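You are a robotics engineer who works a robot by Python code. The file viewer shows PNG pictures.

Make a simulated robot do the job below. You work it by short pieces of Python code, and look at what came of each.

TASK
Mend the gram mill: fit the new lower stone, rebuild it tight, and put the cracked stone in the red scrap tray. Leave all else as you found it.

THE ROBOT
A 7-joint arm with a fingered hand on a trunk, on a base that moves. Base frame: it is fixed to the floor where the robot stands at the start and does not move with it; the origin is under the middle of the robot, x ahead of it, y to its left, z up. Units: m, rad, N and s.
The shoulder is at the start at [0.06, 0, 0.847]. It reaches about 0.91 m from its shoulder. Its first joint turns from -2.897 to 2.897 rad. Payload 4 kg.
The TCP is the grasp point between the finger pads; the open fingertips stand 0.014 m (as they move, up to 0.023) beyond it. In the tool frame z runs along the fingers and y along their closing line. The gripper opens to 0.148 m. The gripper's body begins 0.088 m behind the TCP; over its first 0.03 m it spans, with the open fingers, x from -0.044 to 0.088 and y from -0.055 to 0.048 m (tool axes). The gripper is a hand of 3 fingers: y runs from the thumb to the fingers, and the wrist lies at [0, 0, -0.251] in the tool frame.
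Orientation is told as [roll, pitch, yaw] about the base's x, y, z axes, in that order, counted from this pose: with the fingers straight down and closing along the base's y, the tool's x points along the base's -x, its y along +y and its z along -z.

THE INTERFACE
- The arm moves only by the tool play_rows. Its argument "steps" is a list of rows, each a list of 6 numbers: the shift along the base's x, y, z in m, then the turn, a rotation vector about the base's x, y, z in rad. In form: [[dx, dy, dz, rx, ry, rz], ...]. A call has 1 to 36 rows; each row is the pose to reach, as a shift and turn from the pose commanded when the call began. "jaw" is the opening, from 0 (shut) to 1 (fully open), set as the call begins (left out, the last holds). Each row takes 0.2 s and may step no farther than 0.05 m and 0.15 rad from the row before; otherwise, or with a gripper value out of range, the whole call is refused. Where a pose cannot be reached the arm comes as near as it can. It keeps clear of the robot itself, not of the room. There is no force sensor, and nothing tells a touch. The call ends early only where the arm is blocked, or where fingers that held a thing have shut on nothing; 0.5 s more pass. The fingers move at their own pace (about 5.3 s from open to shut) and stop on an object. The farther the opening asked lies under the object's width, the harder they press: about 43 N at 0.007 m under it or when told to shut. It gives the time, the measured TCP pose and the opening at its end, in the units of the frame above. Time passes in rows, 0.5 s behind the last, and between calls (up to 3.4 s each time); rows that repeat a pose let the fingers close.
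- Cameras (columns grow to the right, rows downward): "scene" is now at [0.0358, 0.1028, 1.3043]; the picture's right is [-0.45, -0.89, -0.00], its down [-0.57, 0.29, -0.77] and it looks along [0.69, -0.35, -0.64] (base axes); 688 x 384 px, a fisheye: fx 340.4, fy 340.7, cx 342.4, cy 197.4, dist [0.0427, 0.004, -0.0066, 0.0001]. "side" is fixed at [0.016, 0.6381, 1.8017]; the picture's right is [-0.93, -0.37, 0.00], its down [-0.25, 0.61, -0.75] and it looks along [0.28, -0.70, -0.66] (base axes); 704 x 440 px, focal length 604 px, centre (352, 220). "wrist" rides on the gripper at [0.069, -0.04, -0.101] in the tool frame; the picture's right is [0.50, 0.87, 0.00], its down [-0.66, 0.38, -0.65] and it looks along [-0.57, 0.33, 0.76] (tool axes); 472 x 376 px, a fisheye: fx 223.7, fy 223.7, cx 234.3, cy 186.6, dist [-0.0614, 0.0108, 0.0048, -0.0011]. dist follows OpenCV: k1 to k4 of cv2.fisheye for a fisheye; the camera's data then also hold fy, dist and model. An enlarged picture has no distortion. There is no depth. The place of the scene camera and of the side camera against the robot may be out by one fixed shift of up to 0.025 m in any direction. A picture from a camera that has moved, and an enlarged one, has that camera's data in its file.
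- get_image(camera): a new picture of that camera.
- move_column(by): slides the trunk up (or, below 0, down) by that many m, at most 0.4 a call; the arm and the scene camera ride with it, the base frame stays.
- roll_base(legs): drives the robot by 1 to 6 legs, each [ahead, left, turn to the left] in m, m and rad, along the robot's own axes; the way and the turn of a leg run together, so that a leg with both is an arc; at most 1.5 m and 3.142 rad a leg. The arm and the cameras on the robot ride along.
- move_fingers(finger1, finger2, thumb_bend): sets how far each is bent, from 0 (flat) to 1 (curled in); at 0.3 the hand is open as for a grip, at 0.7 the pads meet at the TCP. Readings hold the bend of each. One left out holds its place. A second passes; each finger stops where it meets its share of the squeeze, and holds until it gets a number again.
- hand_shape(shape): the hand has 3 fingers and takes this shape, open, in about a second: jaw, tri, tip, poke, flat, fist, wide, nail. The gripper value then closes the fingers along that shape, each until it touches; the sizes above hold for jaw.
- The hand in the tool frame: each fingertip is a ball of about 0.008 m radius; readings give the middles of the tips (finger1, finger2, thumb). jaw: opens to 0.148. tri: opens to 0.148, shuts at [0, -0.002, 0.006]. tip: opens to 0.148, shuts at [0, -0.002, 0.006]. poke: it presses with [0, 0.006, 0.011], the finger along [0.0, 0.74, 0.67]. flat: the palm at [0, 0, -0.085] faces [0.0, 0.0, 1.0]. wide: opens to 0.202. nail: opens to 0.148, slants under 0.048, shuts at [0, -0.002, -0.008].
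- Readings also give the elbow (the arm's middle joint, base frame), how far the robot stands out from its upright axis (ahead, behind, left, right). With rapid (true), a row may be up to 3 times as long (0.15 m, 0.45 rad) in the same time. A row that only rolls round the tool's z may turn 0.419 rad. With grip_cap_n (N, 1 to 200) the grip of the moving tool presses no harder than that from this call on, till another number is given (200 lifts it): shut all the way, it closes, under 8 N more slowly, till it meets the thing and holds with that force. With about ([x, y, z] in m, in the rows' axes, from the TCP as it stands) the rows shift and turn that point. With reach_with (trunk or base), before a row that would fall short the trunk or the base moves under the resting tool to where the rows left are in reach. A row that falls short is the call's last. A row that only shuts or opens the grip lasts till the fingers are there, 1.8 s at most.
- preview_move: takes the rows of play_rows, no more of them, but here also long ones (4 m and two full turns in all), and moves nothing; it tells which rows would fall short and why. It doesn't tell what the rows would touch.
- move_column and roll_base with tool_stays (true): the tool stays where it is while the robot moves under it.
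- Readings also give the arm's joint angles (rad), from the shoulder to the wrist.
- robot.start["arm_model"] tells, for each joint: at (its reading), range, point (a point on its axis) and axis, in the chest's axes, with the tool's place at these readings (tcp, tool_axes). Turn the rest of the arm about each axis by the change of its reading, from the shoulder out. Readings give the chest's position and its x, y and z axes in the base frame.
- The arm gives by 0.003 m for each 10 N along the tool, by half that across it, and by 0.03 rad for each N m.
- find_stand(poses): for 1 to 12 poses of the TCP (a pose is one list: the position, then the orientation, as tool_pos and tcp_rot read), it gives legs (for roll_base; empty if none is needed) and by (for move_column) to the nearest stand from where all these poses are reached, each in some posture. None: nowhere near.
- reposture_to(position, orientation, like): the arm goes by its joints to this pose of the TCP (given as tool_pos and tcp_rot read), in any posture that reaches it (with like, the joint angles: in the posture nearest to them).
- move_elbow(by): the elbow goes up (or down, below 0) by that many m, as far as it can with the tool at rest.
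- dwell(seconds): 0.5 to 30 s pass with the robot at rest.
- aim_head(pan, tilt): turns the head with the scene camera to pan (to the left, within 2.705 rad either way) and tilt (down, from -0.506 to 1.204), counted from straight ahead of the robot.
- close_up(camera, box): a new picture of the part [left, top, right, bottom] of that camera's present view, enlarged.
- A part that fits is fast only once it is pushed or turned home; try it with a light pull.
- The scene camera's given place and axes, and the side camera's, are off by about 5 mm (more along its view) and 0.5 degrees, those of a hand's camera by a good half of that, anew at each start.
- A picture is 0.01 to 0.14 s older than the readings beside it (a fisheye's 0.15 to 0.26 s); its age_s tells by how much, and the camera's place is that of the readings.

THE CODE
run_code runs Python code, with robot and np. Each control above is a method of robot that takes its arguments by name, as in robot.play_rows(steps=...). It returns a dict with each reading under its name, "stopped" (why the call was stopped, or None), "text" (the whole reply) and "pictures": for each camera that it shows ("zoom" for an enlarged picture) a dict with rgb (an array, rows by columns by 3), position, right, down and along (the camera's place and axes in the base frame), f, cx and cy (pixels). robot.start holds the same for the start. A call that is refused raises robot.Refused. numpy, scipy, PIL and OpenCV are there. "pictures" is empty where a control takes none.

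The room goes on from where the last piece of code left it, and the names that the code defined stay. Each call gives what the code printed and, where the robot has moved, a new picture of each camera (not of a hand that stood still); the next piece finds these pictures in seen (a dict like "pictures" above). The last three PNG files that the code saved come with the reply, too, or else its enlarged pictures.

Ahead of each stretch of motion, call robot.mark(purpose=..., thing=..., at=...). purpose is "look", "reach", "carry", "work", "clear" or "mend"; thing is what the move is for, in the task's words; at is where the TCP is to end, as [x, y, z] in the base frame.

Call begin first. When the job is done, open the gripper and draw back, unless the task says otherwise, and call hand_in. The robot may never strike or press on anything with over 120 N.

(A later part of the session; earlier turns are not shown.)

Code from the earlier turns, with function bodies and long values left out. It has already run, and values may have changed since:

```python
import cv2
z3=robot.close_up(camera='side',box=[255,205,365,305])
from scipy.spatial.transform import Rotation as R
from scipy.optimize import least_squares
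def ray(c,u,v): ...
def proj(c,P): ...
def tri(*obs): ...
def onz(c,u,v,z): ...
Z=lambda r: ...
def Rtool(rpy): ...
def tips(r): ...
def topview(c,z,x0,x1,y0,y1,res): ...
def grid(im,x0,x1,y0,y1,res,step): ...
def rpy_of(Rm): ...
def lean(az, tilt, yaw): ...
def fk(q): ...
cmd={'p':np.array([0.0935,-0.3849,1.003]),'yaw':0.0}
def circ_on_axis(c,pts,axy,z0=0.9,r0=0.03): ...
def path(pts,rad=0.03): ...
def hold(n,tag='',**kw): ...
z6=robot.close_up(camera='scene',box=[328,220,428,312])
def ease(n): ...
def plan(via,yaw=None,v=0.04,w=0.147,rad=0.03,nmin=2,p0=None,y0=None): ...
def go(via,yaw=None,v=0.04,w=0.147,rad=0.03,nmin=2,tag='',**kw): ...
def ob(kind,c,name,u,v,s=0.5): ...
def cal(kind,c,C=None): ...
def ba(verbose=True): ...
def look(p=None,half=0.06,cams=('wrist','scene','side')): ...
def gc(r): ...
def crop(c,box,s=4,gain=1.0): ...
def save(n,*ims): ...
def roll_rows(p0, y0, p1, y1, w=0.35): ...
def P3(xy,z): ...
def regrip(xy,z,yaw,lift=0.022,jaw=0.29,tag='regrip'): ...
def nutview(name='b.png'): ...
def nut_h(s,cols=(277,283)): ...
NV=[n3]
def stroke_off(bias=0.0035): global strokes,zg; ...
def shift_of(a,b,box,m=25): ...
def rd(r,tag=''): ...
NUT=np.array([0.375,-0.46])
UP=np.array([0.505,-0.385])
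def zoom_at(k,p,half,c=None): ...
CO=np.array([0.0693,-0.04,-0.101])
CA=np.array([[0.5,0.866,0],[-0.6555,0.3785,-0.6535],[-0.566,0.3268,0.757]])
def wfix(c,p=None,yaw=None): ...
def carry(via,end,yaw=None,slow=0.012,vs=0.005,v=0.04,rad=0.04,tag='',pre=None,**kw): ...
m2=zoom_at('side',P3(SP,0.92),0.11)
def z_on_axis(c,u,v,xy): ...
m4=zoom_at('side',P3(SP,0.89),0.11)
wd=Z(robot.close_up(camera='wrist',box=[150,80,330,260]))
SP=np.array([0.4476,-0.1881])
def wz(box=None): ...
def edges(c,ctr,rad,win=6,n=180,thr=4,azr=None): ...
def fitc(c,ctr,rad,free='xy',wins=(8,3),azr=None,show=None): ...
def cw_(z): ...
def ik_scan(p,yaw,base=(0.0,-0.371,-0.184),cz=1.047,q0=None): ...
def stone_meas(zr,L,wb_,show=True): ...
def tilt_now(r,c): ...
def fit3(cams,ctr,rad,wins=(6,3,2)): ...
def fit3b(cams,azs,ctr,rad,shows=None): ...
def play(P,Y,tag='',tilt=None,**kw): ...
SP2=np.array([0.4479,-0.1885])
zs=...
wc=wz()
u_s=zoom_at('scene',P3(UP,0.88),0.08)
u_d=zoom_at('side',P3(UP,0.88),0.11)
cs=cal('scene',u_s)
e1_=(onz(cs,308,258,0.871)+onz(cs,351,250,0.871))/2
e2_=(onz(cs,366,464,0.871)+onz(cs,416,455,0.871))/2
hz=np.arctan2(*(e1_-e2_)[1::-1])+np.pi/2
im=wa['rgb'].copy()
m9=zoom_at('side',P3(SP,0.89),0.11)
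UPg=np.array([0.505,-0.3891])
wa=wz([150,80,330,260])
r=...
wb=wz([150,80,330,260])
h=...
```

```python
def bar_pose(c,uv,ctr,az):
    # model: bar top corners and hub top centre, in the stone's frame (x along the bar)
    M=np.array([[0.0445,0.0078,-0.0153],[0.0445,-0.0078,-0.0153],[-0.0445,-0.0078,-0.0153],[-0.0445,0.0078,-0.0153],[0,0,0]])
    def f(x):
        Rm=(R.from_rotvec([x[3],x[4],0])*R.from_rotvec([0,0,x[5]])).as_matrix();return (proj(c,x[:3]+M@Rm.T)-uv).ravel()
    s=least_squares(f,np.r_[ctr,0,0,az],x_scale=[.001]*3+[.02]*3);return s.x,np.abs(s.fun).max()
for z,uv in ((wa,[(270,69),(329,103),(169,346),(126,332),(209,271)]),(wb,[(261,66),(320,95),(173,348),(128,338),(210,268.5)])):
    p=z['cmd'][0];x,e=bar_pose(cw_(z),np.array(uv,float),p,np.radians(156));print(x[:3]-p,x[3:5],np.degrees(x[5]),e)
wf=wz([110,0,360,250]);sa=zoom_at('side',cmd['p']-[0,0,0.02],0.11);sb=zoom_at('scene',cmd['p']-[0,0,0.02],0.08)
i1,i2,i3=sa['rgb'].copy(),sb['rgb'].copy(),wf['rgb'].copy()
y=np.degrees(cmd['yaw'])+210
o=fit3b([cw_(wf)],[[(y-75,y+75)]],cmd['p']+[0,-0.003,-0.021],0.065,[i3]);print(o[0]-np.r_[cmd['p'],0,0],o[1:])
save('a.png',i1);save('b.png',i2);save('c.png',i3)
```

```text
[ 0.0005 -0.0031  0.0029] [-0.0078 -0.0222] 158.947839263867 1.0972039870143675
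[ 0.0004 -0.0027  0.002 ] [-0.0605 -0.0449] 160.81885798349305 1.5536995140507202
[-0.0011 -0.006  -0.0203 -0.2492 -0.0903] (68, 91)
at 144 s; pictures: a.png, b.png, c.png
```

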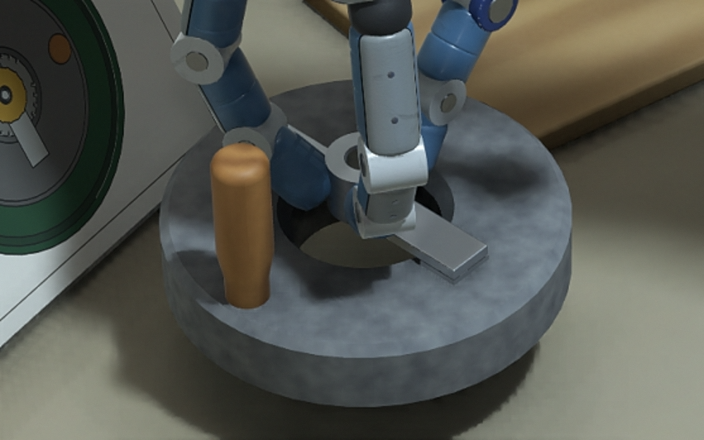

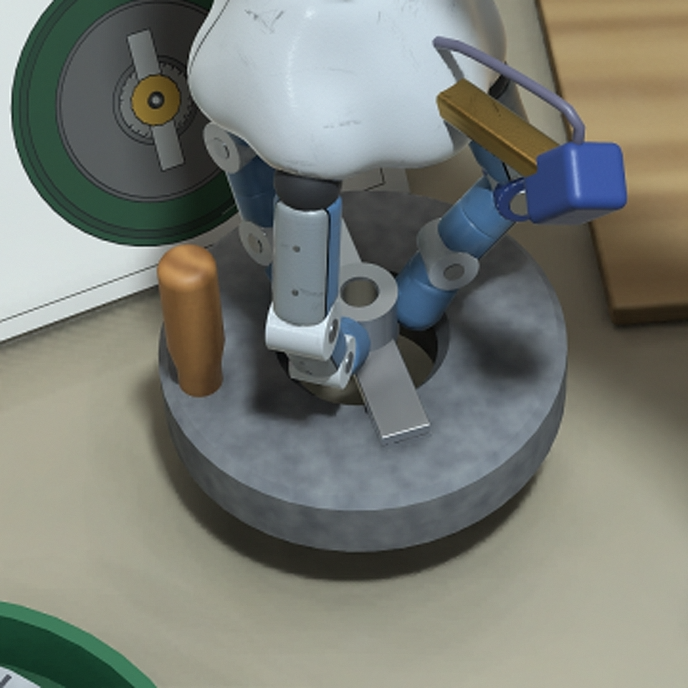

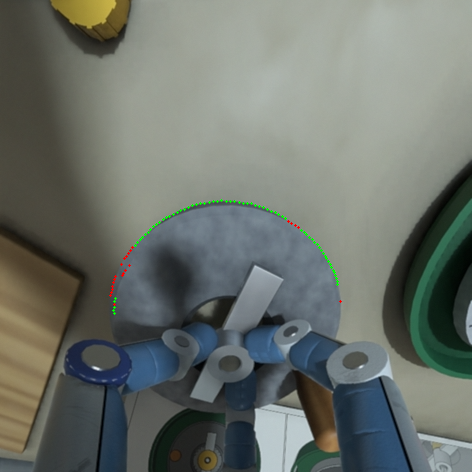

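```python
def fit_circ(cams,azs,x0,rad,wins=(6,3),shows=None):
    x=np.array(x0,float)
    for win in wins:
        n=np.array([x[3],x[4],1.]);n/=np.linalg.norm(n);Rm=R.align_vectors([n],[[0,0,1]])[0].as_matrix();Es=[];EE=[]
        for c,az in zip(cams,azs):
            d=dict(c);d['position']=Rm.T@(c['position']-x[:3])
            for k in ('right','down','along'): d[k]=Rm.T@c[k]
            E=np.concatenate([edges(d,np.zeros(3),rad,win,n=int((a[1]-a[0])/1.5),azr=a,thr=2) for a in az]);EE.append(E);Es.append((np.array(c['position']),np.array([ray(c,*e)[1] for e in E])))
        def f(x):
            n=np.array([x[3],x[4],1.]);out=[]
            for o,D in Es:
                Pp=o+D*(((x[:3]-o)@n)/(D@n))[:,None];out+=list((np.linalg.norm(Pp-x[:3],axis=1)-rad)*1000)
            return np.array(out)
        s=least_squares(f,x,loss='soft_l1',f_scale=0.2,x_scale=[.001]*3+[.01]*2);x=s.x
    inl=np.abs(s.fun)<0.35;k=0
    if shows:
        for E,im in zip(EE,shows):
            for e in E: cv2.circle(im,(int(round(e[0])),int(round(e[1]))),1,(0,255,0) if inl[k] else (255,0,0),-1);k+=1
    return x,int(inl.sum()),len(inl)
kn0=tri((cal('scene',u_s),191,288),(cw_(wa),412,440));kn1=tri((cal('scene',sb),187,273),(cw_(wb),428,426));print(kn0,kn1,tri((cal('side',sa),240,168),(cw_(wb),428,426)))
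print('knob rel',kn0[0]-wa['cmd'][0],kn1[0]-wb['cmd'][0])
i1,i2=sa['rgb'].copy(),sb['rgb'].copy()
def manual(cs,pts,x0,rad):
    def f(x):
        n=np.array([x[3],x[4],1.]);out=[]
        for c,P in zip(cs,pts):
            for e in P:
                o,D=ray(c,*e);Pp=o+D*(((x[:3]-o)@n)/(D@n));out.append((np.linalg.norm(Pp-x[:3])-rad)*1000)
        return out
    return least_squares(f,x0,x_scale=[.001]*3+[.01]*2).x
cams=[cal('side',sa),cal('scene',sb)]
x0=manual(cams,[[(160,222),(200,298),(280,344),(365,357),(450,344),(530,298),(572,215)],[(159,360),(200,455),(280,500),(360,510),(450,492),(530,437),(567,350)]],np.r_[cmd['p']-[0,0,0.021],0,0],0.065);print(x0)
o=fit_circ(cams,[[(15,45),(85,215)],[(70,250)]],x0,0.065,shows=[i1,i2]);print(o[0]-np.r_[cmd['p'],0,0],o[1:])
x1=o[0].copy();x1[:3]-=0.0215*np.array([x1[3],x1[4],1]);o2=fit_circ(cams,[[(35,195)],[(80,225)]],x1,0.065,shows=[i1,i2]);print(o2[0]-np.r_[cmd['p'],0,0],o2[1:])
save('a.png',i1);save('b.png',i2)
```

```text
(array([ 0.5265, -0.3412,  0.9159]), [0.0005560879687469334, 0.0005560879687469957]) (array([ 0.5187, -0.3406,  0.9486]), [0.0008454004347578989, 0.0008454004347580004]) (array([ 0.5201, -0.3401,  0.9481]), [0.00042096377949514687, 0.0004209637794949812])
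knob rel [0.0215 0.0479 0.0327] [0.0137 0.0485 0.0336]
[ 0.5037 -0.3943  0.8984 -0.0558  0.1017]
[-0.0003 -0.0059 -0.0208 -0.0231  0.0581] (223, 223)
[ 0.0001 -0.0071 -0.0413 -0.029   0.0641] (197, 200)
at 144 s; pictures: a.png, b.png
```

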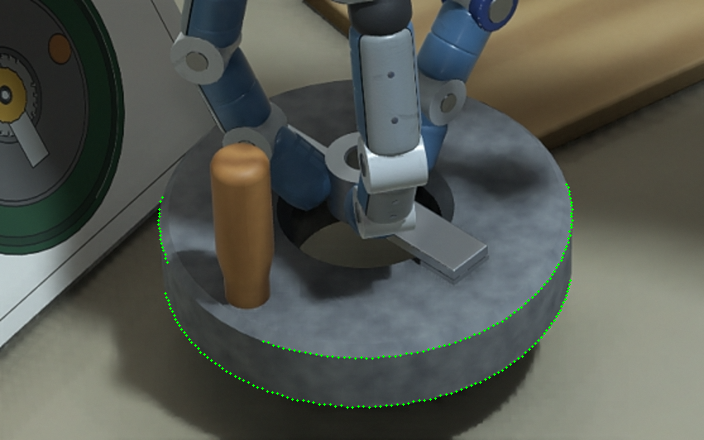

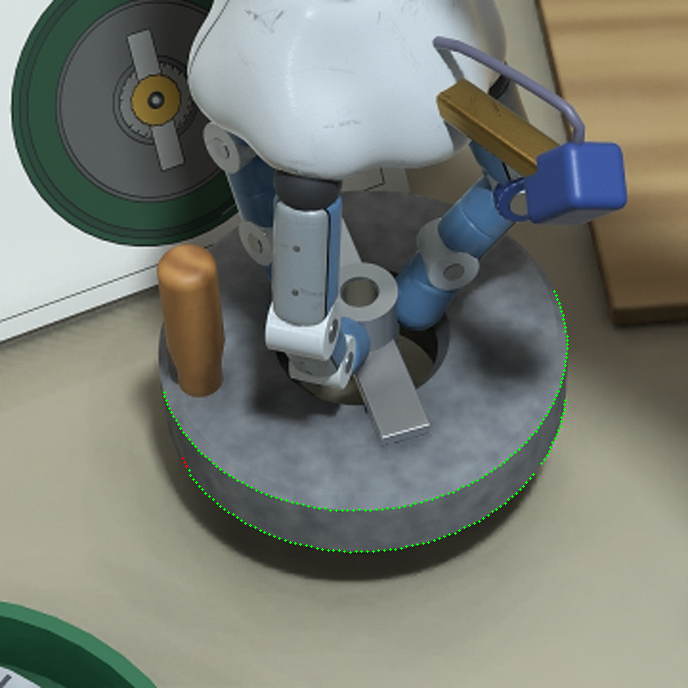

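```python
TIL=np.array([0.056,0.025]);SPU=np.array([0.4487,-0.1848])
r=go([P3(UPg,1.004),P3(SPU,1.004),P3(SPU,0.967)],v=0.028,rad=[0.05,0.018],tilt=TIL,tag='upper over spindle')
def cwt(z,til):
    p,yaw=z['cmd'];d=dict(z);Rt=R.from_rotvec(np.r_[til,0]).as_matrix()@Rtool([0,0,yaw]);d['position']=np.array(p)+Rt@CO
    d['right'],d['down'],d['along']=[Rt@a for a in CA];return cal('wrist',d)
def upper_meas():
    sa=zoom_at('side',cmd['p']-[0,0,0.04],0.13);sb=zoom_at('scene',cmd['p']-[0,0,0.05],0.115)
    i1,i2=sa['rgb'].copy(),sb['rgb'].copy();cams=[cal('side',sa),cal('scene',sb)]
    o=fit_circ(cams,[[(15,45),(85,215)],[(80,260)]],np.r_[0.448,-0.189,cmd['p'][2]-0.021,0,0],0.065,wins=(5,3),shows=[i1,i2]);print('top edge',o)
    x1=o[0].copy();x1[:3]-=0.0205*np.array([x1[3],x1[4],1]);o2=fit_circ(cams,[[(35,195)],[(90,240)]],x1,0.065,wins=(5,3),shows=[i1,i2]);print('bottom edge',o2)
    print('pan scene',fitc(cams[1],P3([0.448,-0.1888],0.8655),0.0929,'xy',wins=(4,2)),'pan side',fitc(cams[0],P3([0.448,-0.1888],0.8655),0.0929,'xy',wins=(4,2)))
    save('a.png',i1);save('b.png',i2);return sa,sb
sa,sb=upper_meas()
wc=wz([150,80,330,260]);save('c.png',wb['rgb'],wc['rgb'])
```

```text
upper over spindle t 147.1 stop None cmd [ 0.4487 -0.1848  0.967 ] err mm [-0.3 -0.2 -0.3] rot [0.042, 0.05, -0.408] w 0.0266 q [-2.197, -0.728, -1.656, 1.936, -0.705, 1.232, -0.552] elb [0.1864, -0.362, 1.2998]
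top edge (array([ 0.4484, -0.1916,  0.9442,  0.0005,  0.0572]), 164, 182)
bottom edge (array([ 0.4487, -0.1936,  0.9235, -0.0079,  0.0683]), 185, 194)
pan scene (array([ 0.4477, -0.189 ,  0.8655]), 0.0929, 124) pan side (array([ 0.4483, -0.189 ,  0.8655]), 0.0929, 77)
at 147 s; pictures: scene, wrist, side, a.png, b.png, c.png
```

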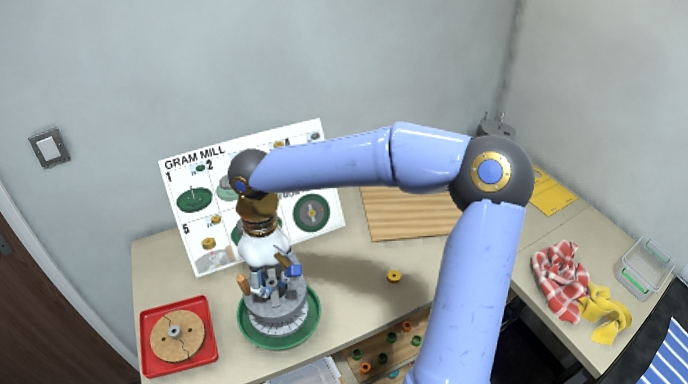

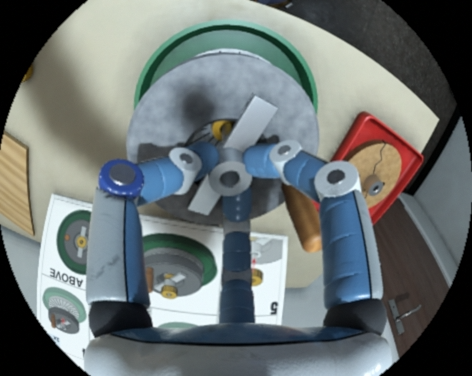

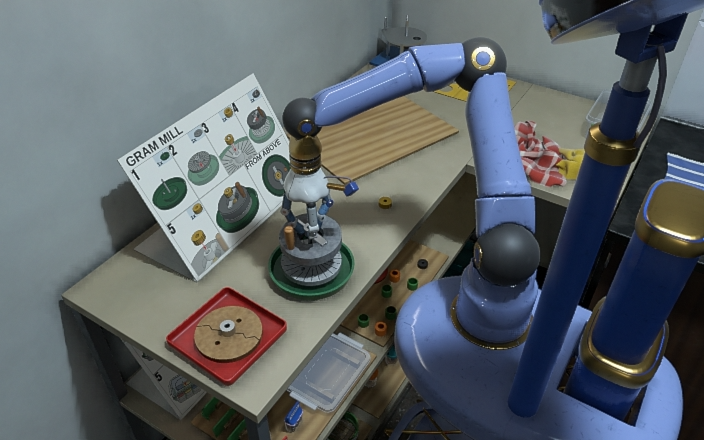

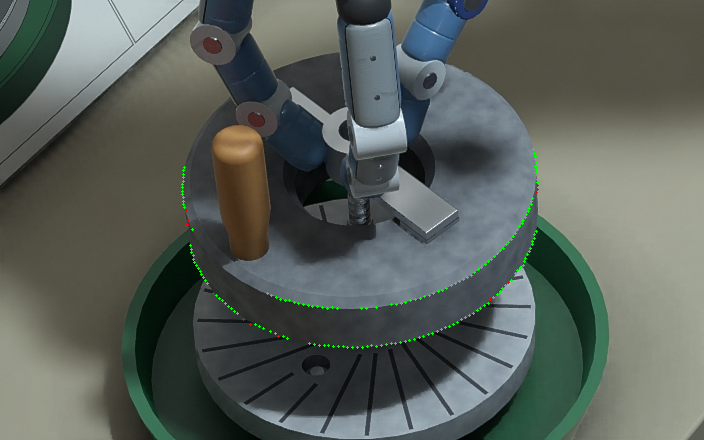

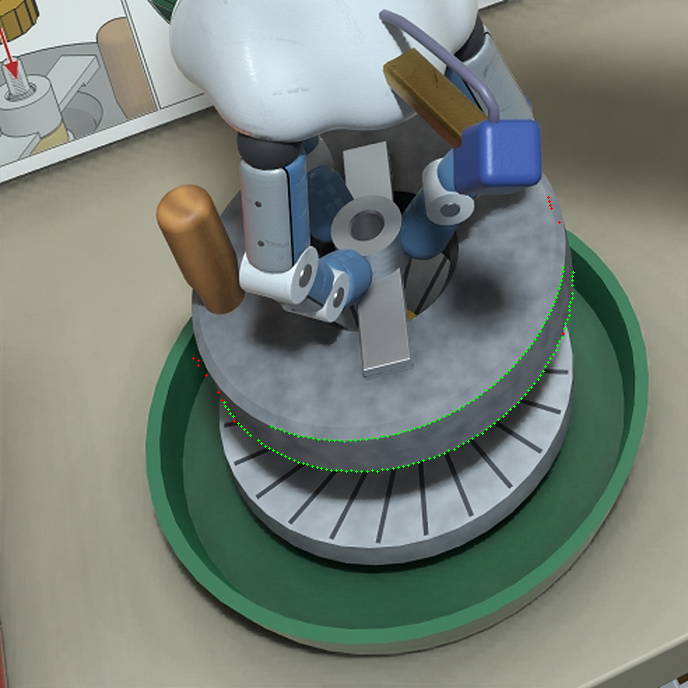

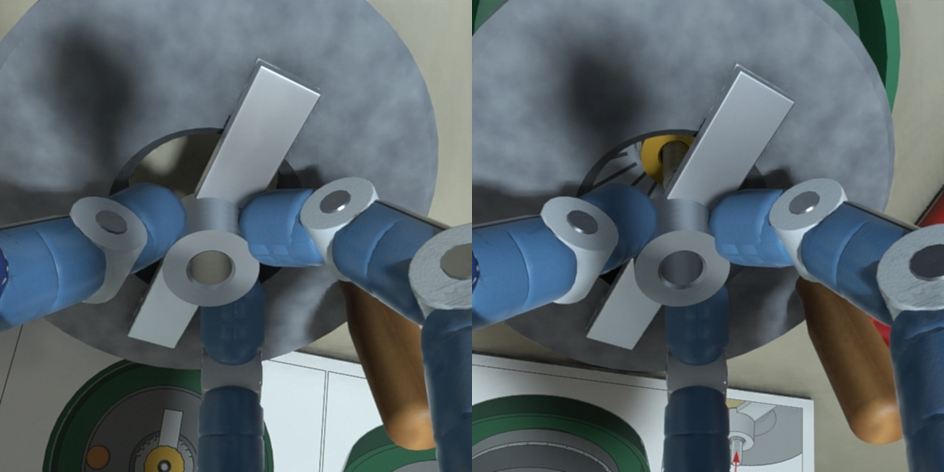

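```python
A_=SPU+[-0.0004,0.0021];B_=SPU+[-0.0004,0.0016]
zs=[0.9655,0.963,0.960,0.957,0.954,0.951,0.947,0.944]
r=play([P3(A_,z) for z in zs],[cmd['yaw']]*len(zs),'upper on')
sa,sb=upper_meas()
we=wz([150,80,330,260]);save('c.png',wc['rgb'],we['rgb'])
```

```text
upper on t 149.1 stop None cmd [ 0.4483 -0.1827  0.944 ] err mm [-0.5  0.   1. ] rot [0.042, 0.049, -0.407] w 0.0265 q [-2.225, -0.747, -1.702, 1.97, -0.74, 1.18, -0.524] elb [0.1935, -0.3702, 1.2931]
top edge (array([ 0.4478, -0.1885,  0.924 , -0.0007,  0.0015]), 97, 158)
bottom edge (array([ 0.4481, -0.19  ,  0.9027, -0.0263,  0.0579]), 104, 139)
pan scene (array([ 0.4476, -0.189 ,  0.8655]), 0.0929, 126) pan side (array([ 0.4482, -0.1889,  0.8655]), 0.0929, 90)
at 149 s; pictures: scene, wrist, side, a.png, b.png, c.png
```

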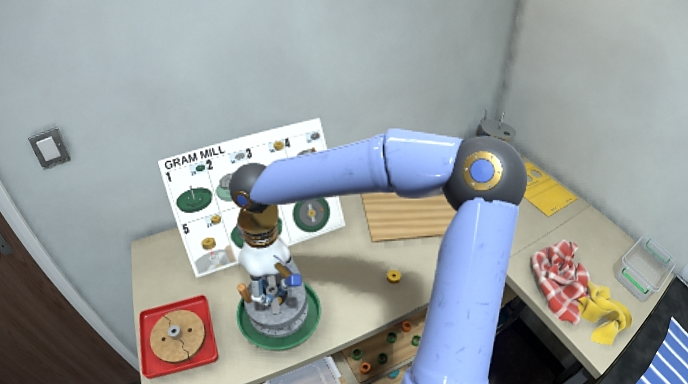

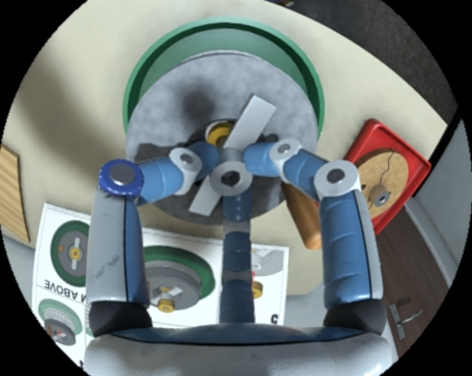

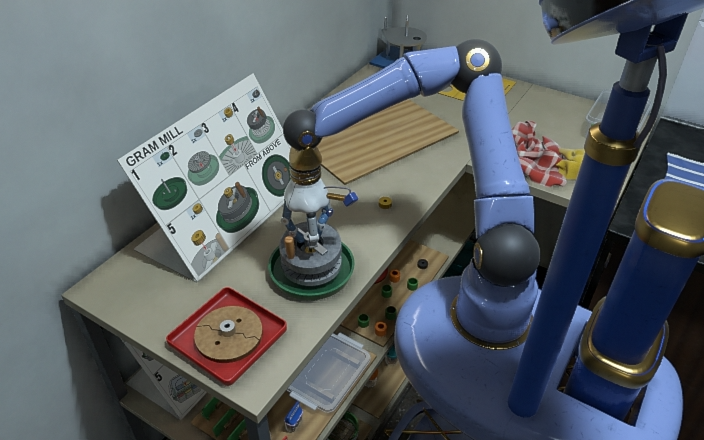

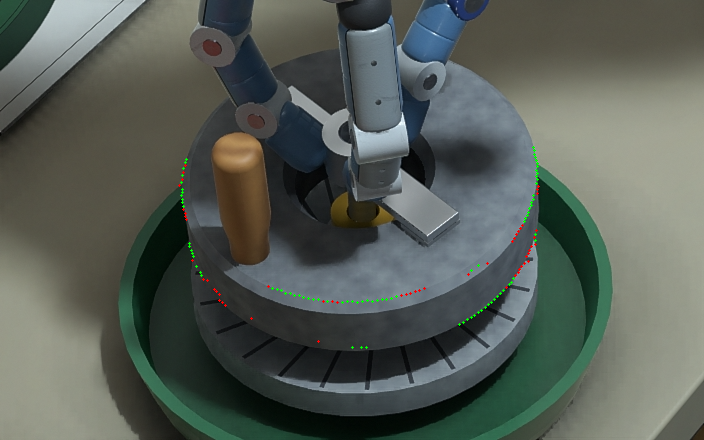

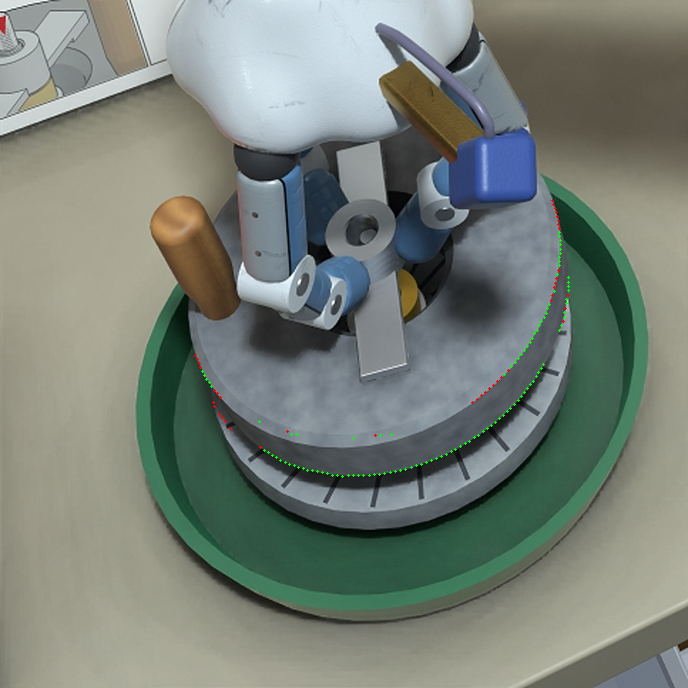

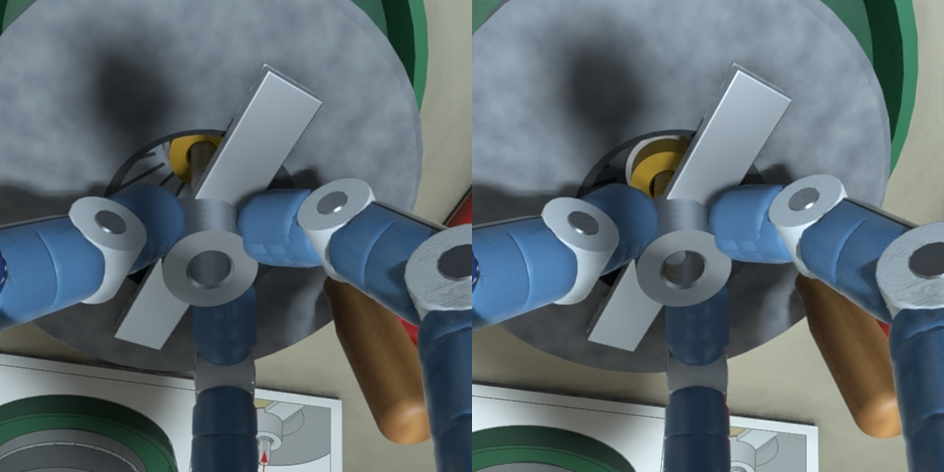

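```python
B_=A_+[0,-0.001]
zs=[0.942,0.940,0.938,0.936,0.934,0.932]
r=play([P3(A_+(B_-A_)*f,z) for z,f in zip(zs,[0,0.1,0.3,0.5,0.7,0.9])],[cmd['yaw']]*len(zs),'upper mid')
we=wz([150,80,330,260])
if abs(r['tool_pos'][2]-cmd['p'][2])<0.0035 and not r['stopped']:
    zs=[0.9295,0.927,0.9245,0.9225,0.921,0.920]
    r=play([P3(B_,z) for z in zs],[cmd['yaw']]*len(zs),'upper seat')
wg=wz([150,80,330,260])
sa=zoom_at('side',P3(SP,0.9),0.12);sb=zoom_at('scene',P3(SP,0.9),0.09)
save('a.png',sa['rgb']);save('b.png',sb['rgb']);save('c.png',we['rgb'],wg['rgb'])
```

```text
upper mid t 150.7 stop None cmd [ 0.4483 -0.1836  0.932 ] err mm [-0.2 -0.4  3.1] rot [0.045, 0.051, -0.407] w 0.0263 q [-2.236, -0.761, -1.726, 1.984, -0.761, 1.155, -0.517] elb [0.1969, -0.368, 1.2868]
upper seat t 152.1 stop None cmd [ 0.4483 -0.1837  0.92  ] err mm [-0.1  0.2  3.1] rot [0.046, 0.051, -0.41] w 0.0268 q [-2.246, -0.775, -1.749, 1.998, -0.782, 1.131, -0.506] elb [0.1995, -0.3723, 1.2835]
at 152 s; pictures: scene, wrist, side, a.png, b.png, c.png
```

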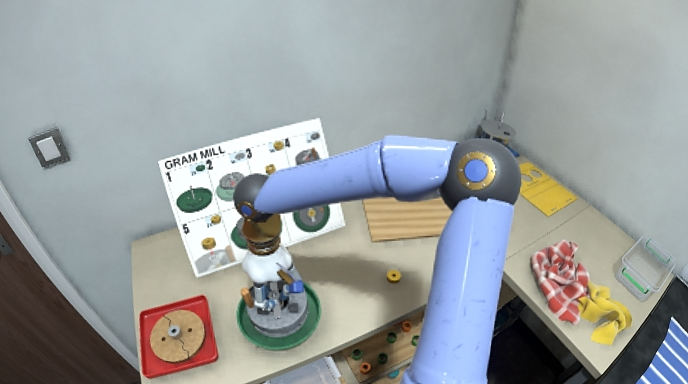

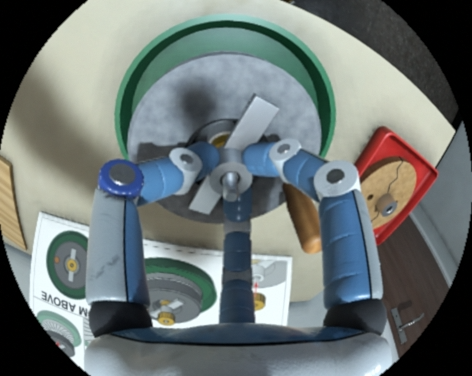

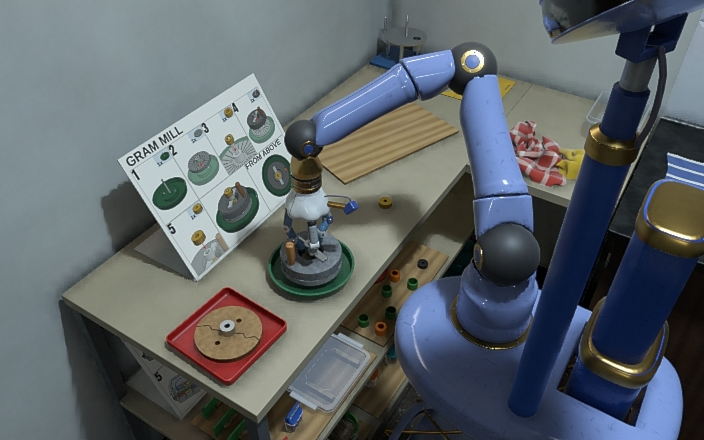

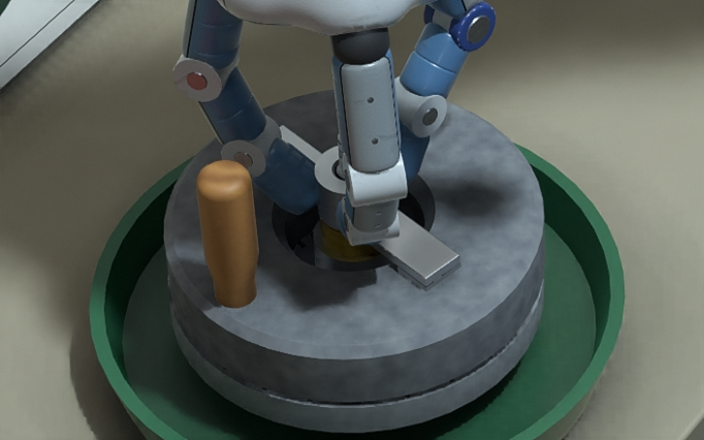

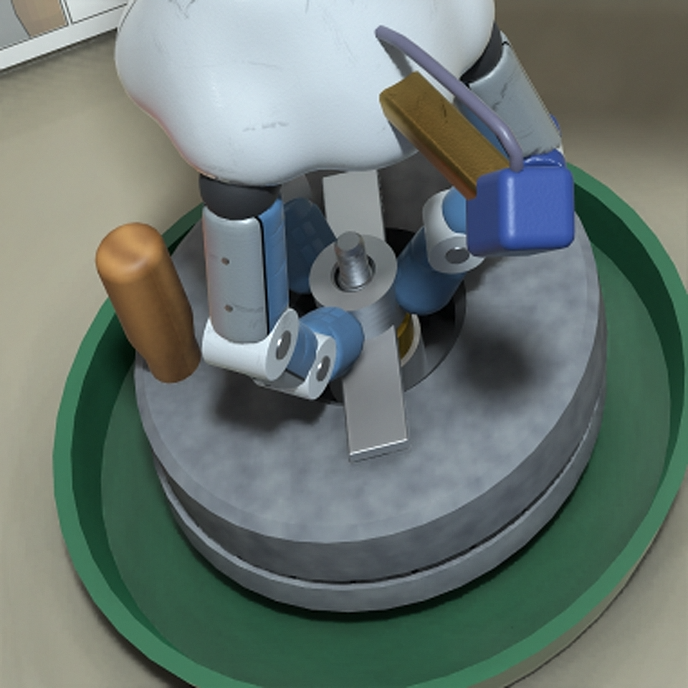

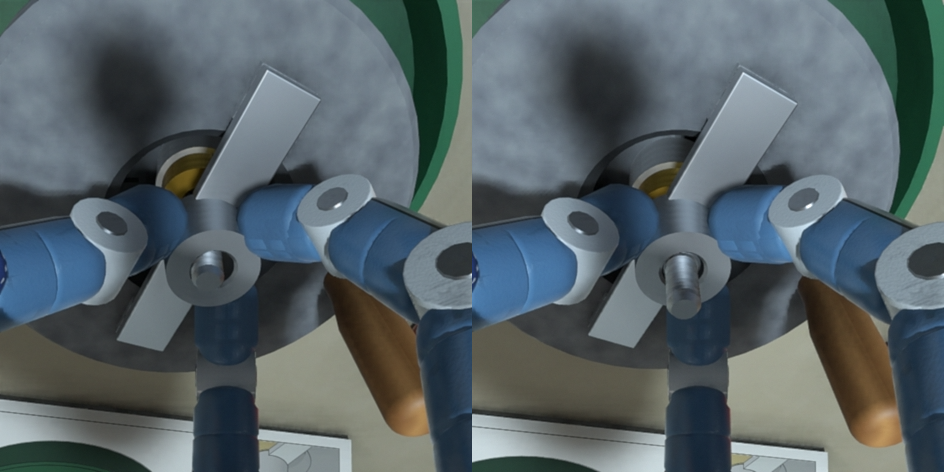

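```python
r=play([P3(B_,0.9188),P3(B_,0.918)],[cmd['yaw']]*2,'press upper')
n_s=zoom_at('scene',P3(NUT,0.85),0.05);n_d=zoom_at('side',P3(NUT,0.85),0.08)
print(fit_circ([cal('scene',n_s),cal('side',n_d)],[[(0,360)],[(0,360)]],[0.376,-0.462,0.854,0,0],0.016,wins=(10,5)))
robot.mark(purpose='clear',thing='upper stone',at=list(P3(SP,0.98)))
r=play([P3(B_,0.918),P3(B_,0.920),P3(B_,0.922),P3(B_+[0,-0.002],0.9235)],[cmd['yaw']]*4,'release upper',jaw=0.31)
NUTg=np.array([0.3757,-0.4617])
robot.mark(purpose='reach',thing='mill nut',at=list(P3(NUTg,0.853)))
if r['gripper_width']>0.04:
    r=go([P3(B_+[0,-0.003],0.985),P3(NUTg,0.96),P3(NUTg,0.872)],yaw=1.0,rad=[0.03,0.07],tilt=-TIL,tag='over nut')
wa=wz([175,85,305,215]);tilt_now(r,wa);im=wa['rgb'].copy()
print(fitc(cw_(wa),P3(NUTg,0.853),0.016,'xyz',show=im),fitc(cw_(wa),P3(NUTg,0.853),0.016,'xyr'))
m10=zoom_at('side',P3(SP,0.92),0.11);m11=zoom_at('scene',P3(SP,0.91),0.08)
save('a.png',m2['rgb'],m10['rgb']);save('b.png',m11['rgb']);save('c.png',im)
```

```text
press upper t 152.7 stop None cmd [ 0.4483 -0.1837  0.918 ] err mm [-1.1  0.3  3.4] rot [0.05, 0.046, -0.408] w 0.0268 q [-2.244, -0.775, -1.751, 2.002, -0.785, 1.124, -0.504] elb [0.1995, -0.3723, 1.2835]
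(array([ 0.3767, -0.4638,  0.8521, -0.0097,  0.009 ]), 382, 480)
release upper t 154.8 stop None cmd [ 0.4483 -0.1857  0.9235] err mm [-0.8  0.   1.4] rot [0.043, 0.048, -0.408] w 0.0475 q [-2.239, -0.77, -1.744, 1.997, -0.778, 1.136, -0.511] elb [0.2006, -0.3698, 1.2869]
over nut t 157.6 stop None cmd [ 0.3757 -0.4617  0.872 ] err mm [-0.2  0.5  1.7] rot [0.003, 0.003, 1.003] w 0.0475 q [-1.637, -1.19, -1.623, 1.932, -1.23, 1.398, -2.37] elb [0.0563, -0.4932, 1.1716]
rot [0.003, 0.003, 1.003] cam [0.0031 0.0033 1.0011] fk [0.0023 0.0048 1.0024] pos fk [ 0.3756 -0.462   0.8739] pos cam [ 0.3751 -0.4595  0.8725]
(array([ 0.377 , -0.4607,  0.8513]), 0.016, 126) (array([ 0.3769, -0.4618,  0.853 ]), np.float64(0.01576), 127)
at 158 s; pictures: scene, wrist, side, a.png, b.png, c.png
```

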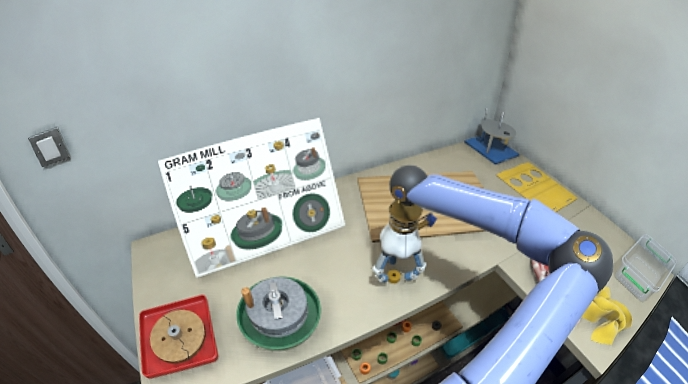

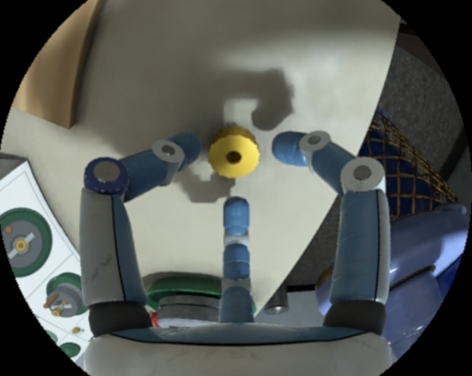

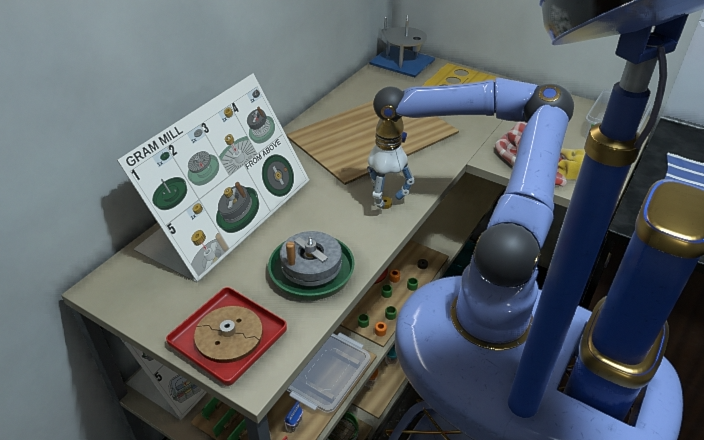

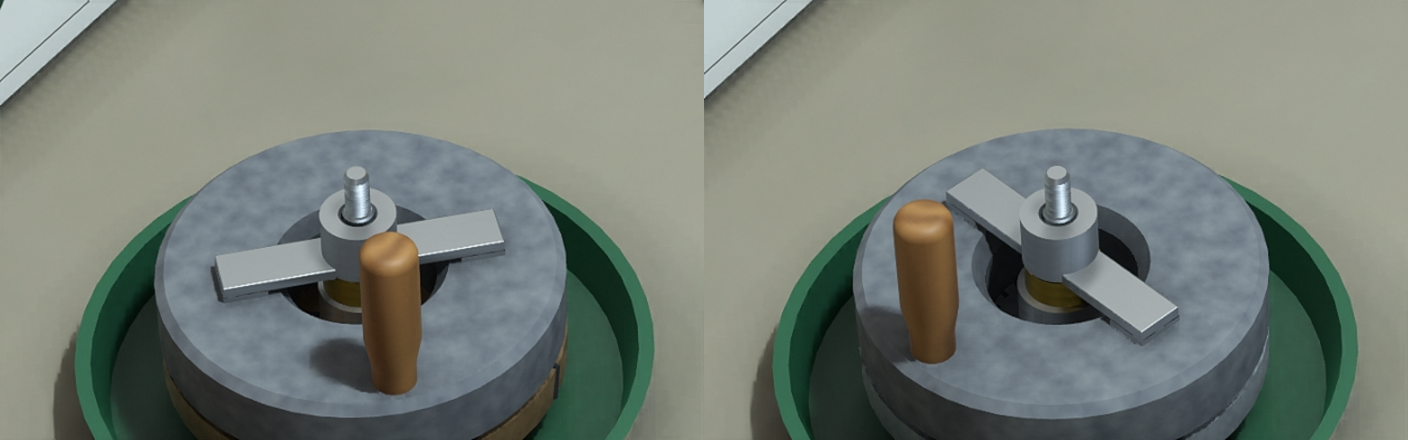

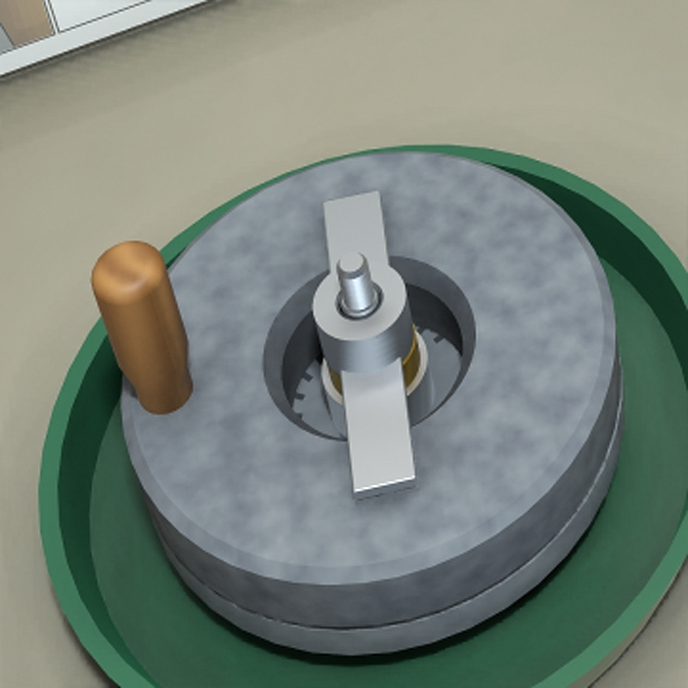

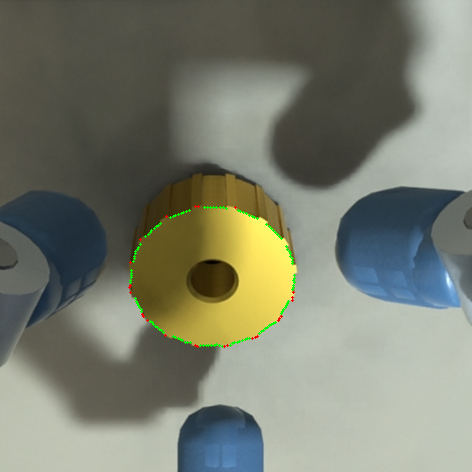

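```python
for nm,a,b,azb in (('orig',Z(z3),Z(z6),(70,220)),('now',m10,m11,(85,240))):
    print(nm,fit_circ([cal('side',a),cal('scene',b)],[[(20,210)],[azb]],[0.448,-0.1892,0.8985,0,0.012 if nm=='now' else 0],0.065,wins=(5,3)))
NUTg=np.array([0.3773,-0.462])
r=go([P3(NUTg,0.8518)],v=0.009,jaw=0.28,tilt=[0.0013,-0.0035],tag='at nut')
r=hold(1,jaw=0.16,grip_cap_n=14,tag='grip nut');print(gc(r),r['fingertips'])
wa=wz([195,120,285,210])
robot.mark(purpose='carry',thing='mill nut',at=list(P3(SP,0.944)))
SPN=np.array([0.4478,-0.1886])
if 0.025<r['gripper_width']<0.036:
    r=go([P3(NUTg,0.975),P3(SPN,0.975),P3(SPN,0.9615)],yaw=1.95,v=0.035,rad=[0.08,0.02],tag='nut over spindle')
wb=wz([195,120,285,210]);wb2=wz([175,85,305,215]);tilt_now(r,wb)
ref=NV[-1][1];ref['cmd']=(np.array([0.4476,-0.1878,0.9457]),1.55)
for z in (ref,wa,wb): p=z['cmd'][0];h=fitc(cw_(z),p,0.016,'xyz',wins=(14,5,3));print(h[0]-p,h[2])
L17=look(p=P3(SP,0.945),half=0.045,cams=('scene','side'))
save('a.png',ref['rgb'],wa['rgb'],wb['rgb']);save('b.png',L17['scene']['rgb']);save('c.png',L17['side']['rgb'],crop(wb2,(0,0,472,440),1))
```

```text
orig (array([ 0.4478, -0.1883,  0.9005, -0.0058, -0.0012]), 220, 226)
now (array([ 0.448 , -0.1888,  0.8994, -0.0015, -0.0106]), 223, 229)
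at nut t 158.7 stop None cmd [ 0.3773 -0.462   0.8518] err mm [-1.3  0.5  2.7] rot [0.003, 0.002, 1.001] w 0.0415 q [-1.656, -1.162, -1.703, 1.937, -1.225, 1.318, -2.375] elb [0.0586, -0.4891, 1.1791]
grip nut t 160.2 stop None cmd [ 0.3773 -0.462   0.8518] err mm [-0.5 -1.   2.7] rot [0.001, 0.002, 1.001] w 0.0305 q [-1.655, -1.162, -1.703, 1.939, -1.227, 1.314, -2.375] elb [0.0626, -0.4912, 1.1763]
(array([-0.0004, -0.0005]), np.float64(0.021236863921951236)) [[0.0185, 0.0115, 0.0057], [-0.018, 0.0102, 0.0048], [-0.0003, -0.0212, 0.0056]]
nut over spindle t 163.3 stop None cmd [ 0.4478 -0.1886  0.9615] err mm [0.1 1.3 0.6] rot [-0.003, -0.001, 1.949] w 0.03 q [-2.213, -1.005, -1.45, 1.972, -1.005, 1.452, -2.656] elb [0.2118, -0.4133, 1.2309]
rot [-0.003, -0.001, 1.949] cam [-0.0012 -0.0012  1.949 ] fk [-0.0027 -0.0005  1.9464] pos fk [ 0.4483 -0.188   0.9624] pos cam [ 0.4469 -0.1883  0.9609]
[-0.0002 -0.      0.0008] 113
[-0.0004  0.0009 -0.    ] 106
[-0.0007  0.0001 -0.0003] 106
at 163 s; pictures: scene, wrist, side, a.png, b.png, c.png
```

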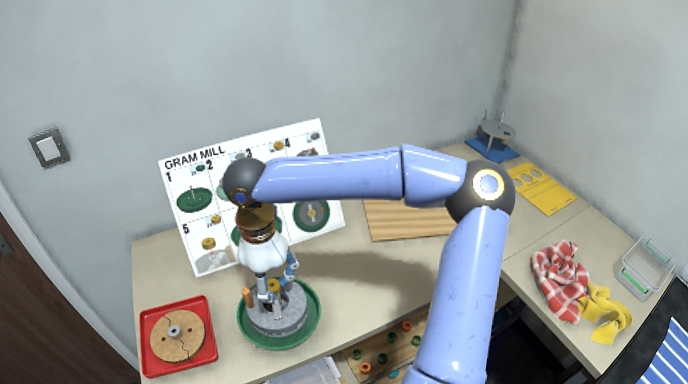

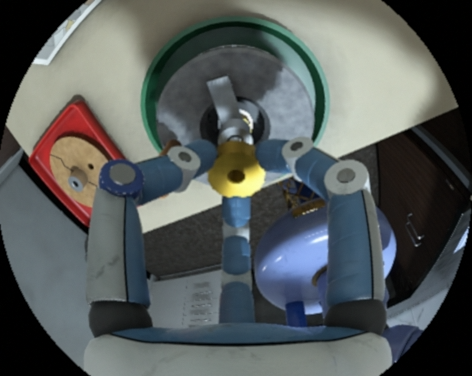

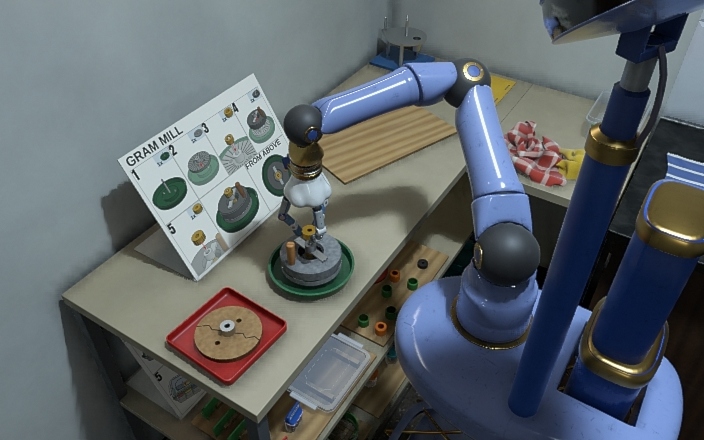

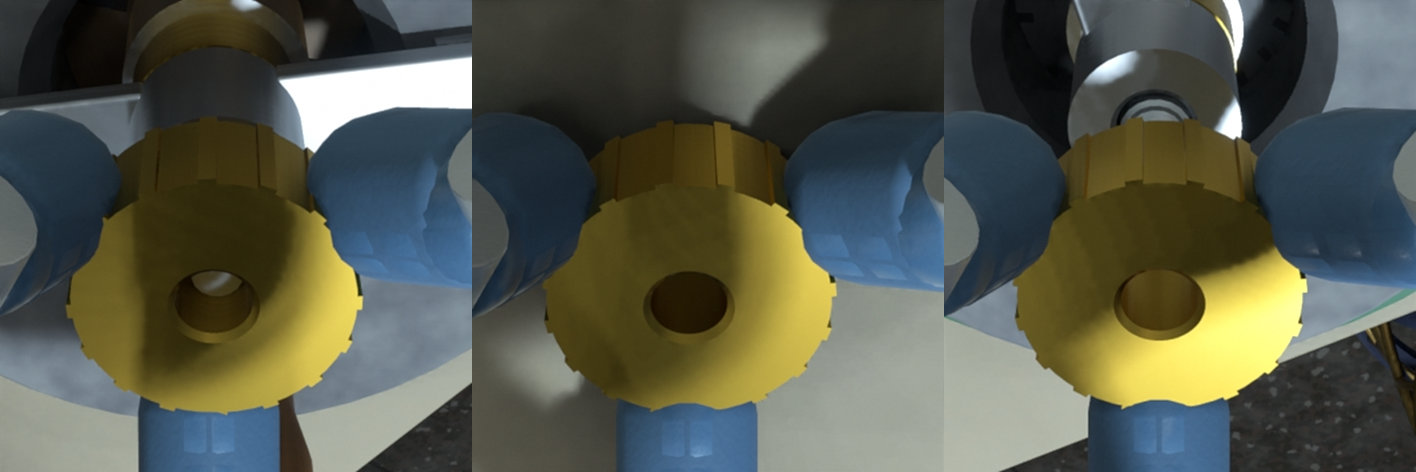

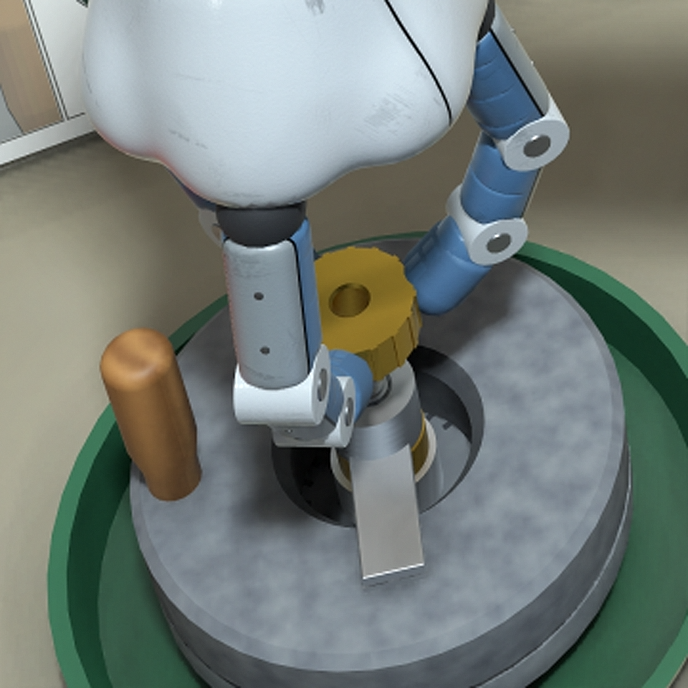

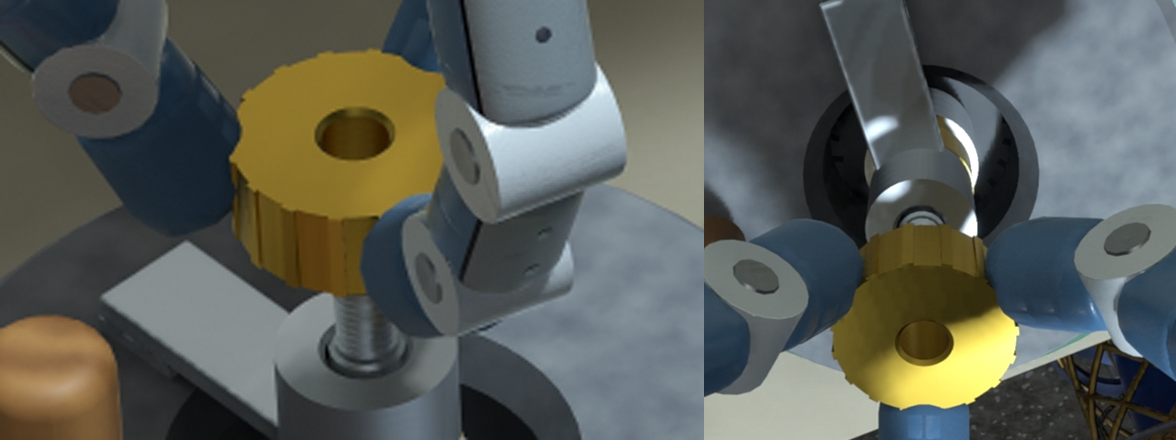

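```python
pn=tri((cal('scene',L17['scene']),350,299),(cal('side',L17['side']),355,133));ps=tri((cal('scene',m11),351,262),(cal('side',m10),354,172));print(pn,ps)
a=[onz(cal('scene',L17['scene']),350,299,0.9612)-onz(cal('scene',m11),351,262,0.9407),onz(cal('side',L17['side']),355,133,0.9612)-onz(cal('side',m10),354,172,0.9407)];print(a)
d=np.mean(a,0)[:2];print(d)
if np.linalg.norm(d)<0.003:
    SPN2=SPN-d
    zs=[0.9595,0.957,0.9545,0.952,0.9495,0.947,0.9445,0.9425]
    r=play([P3(SPN2,z) for z in zs],[cmd['yaw']]*len(zs),'nut on')
    NW=[nutview('a.png')];save('b.png',NV[-2][0]['rgb'],NW[0][0]['rgb'])
```

```text
(array([ 0.448 , -0.1896,  0.9607]), [1.1353109507392195e-05, 1.1353109507326238e-05]) (array([ 0.4471, -0.1888,  0.941 ]), [0.00010905298503281233, 0.00010905298503269055])
[array([ 0.0004, -0.0006,  0.0205]), array([0.0003, 0.0001, 0.0205])]
[ 0.0004 -0.0002]
nut on t 165.1 stop None cmd [ 0.4474 -0.1884  0.9425] err mm [1.  0.6 0.9] rot [-0.005, -0.002, 1.949] w 0.0302 q [-2.217, -1.023, -1.485, 2.002, -1.037, 1.415, -2.642] elb [0.2154, -0.4177, 1.2246]
at 165 s; pictures: scene, wrist, side, a.png, b.png
```

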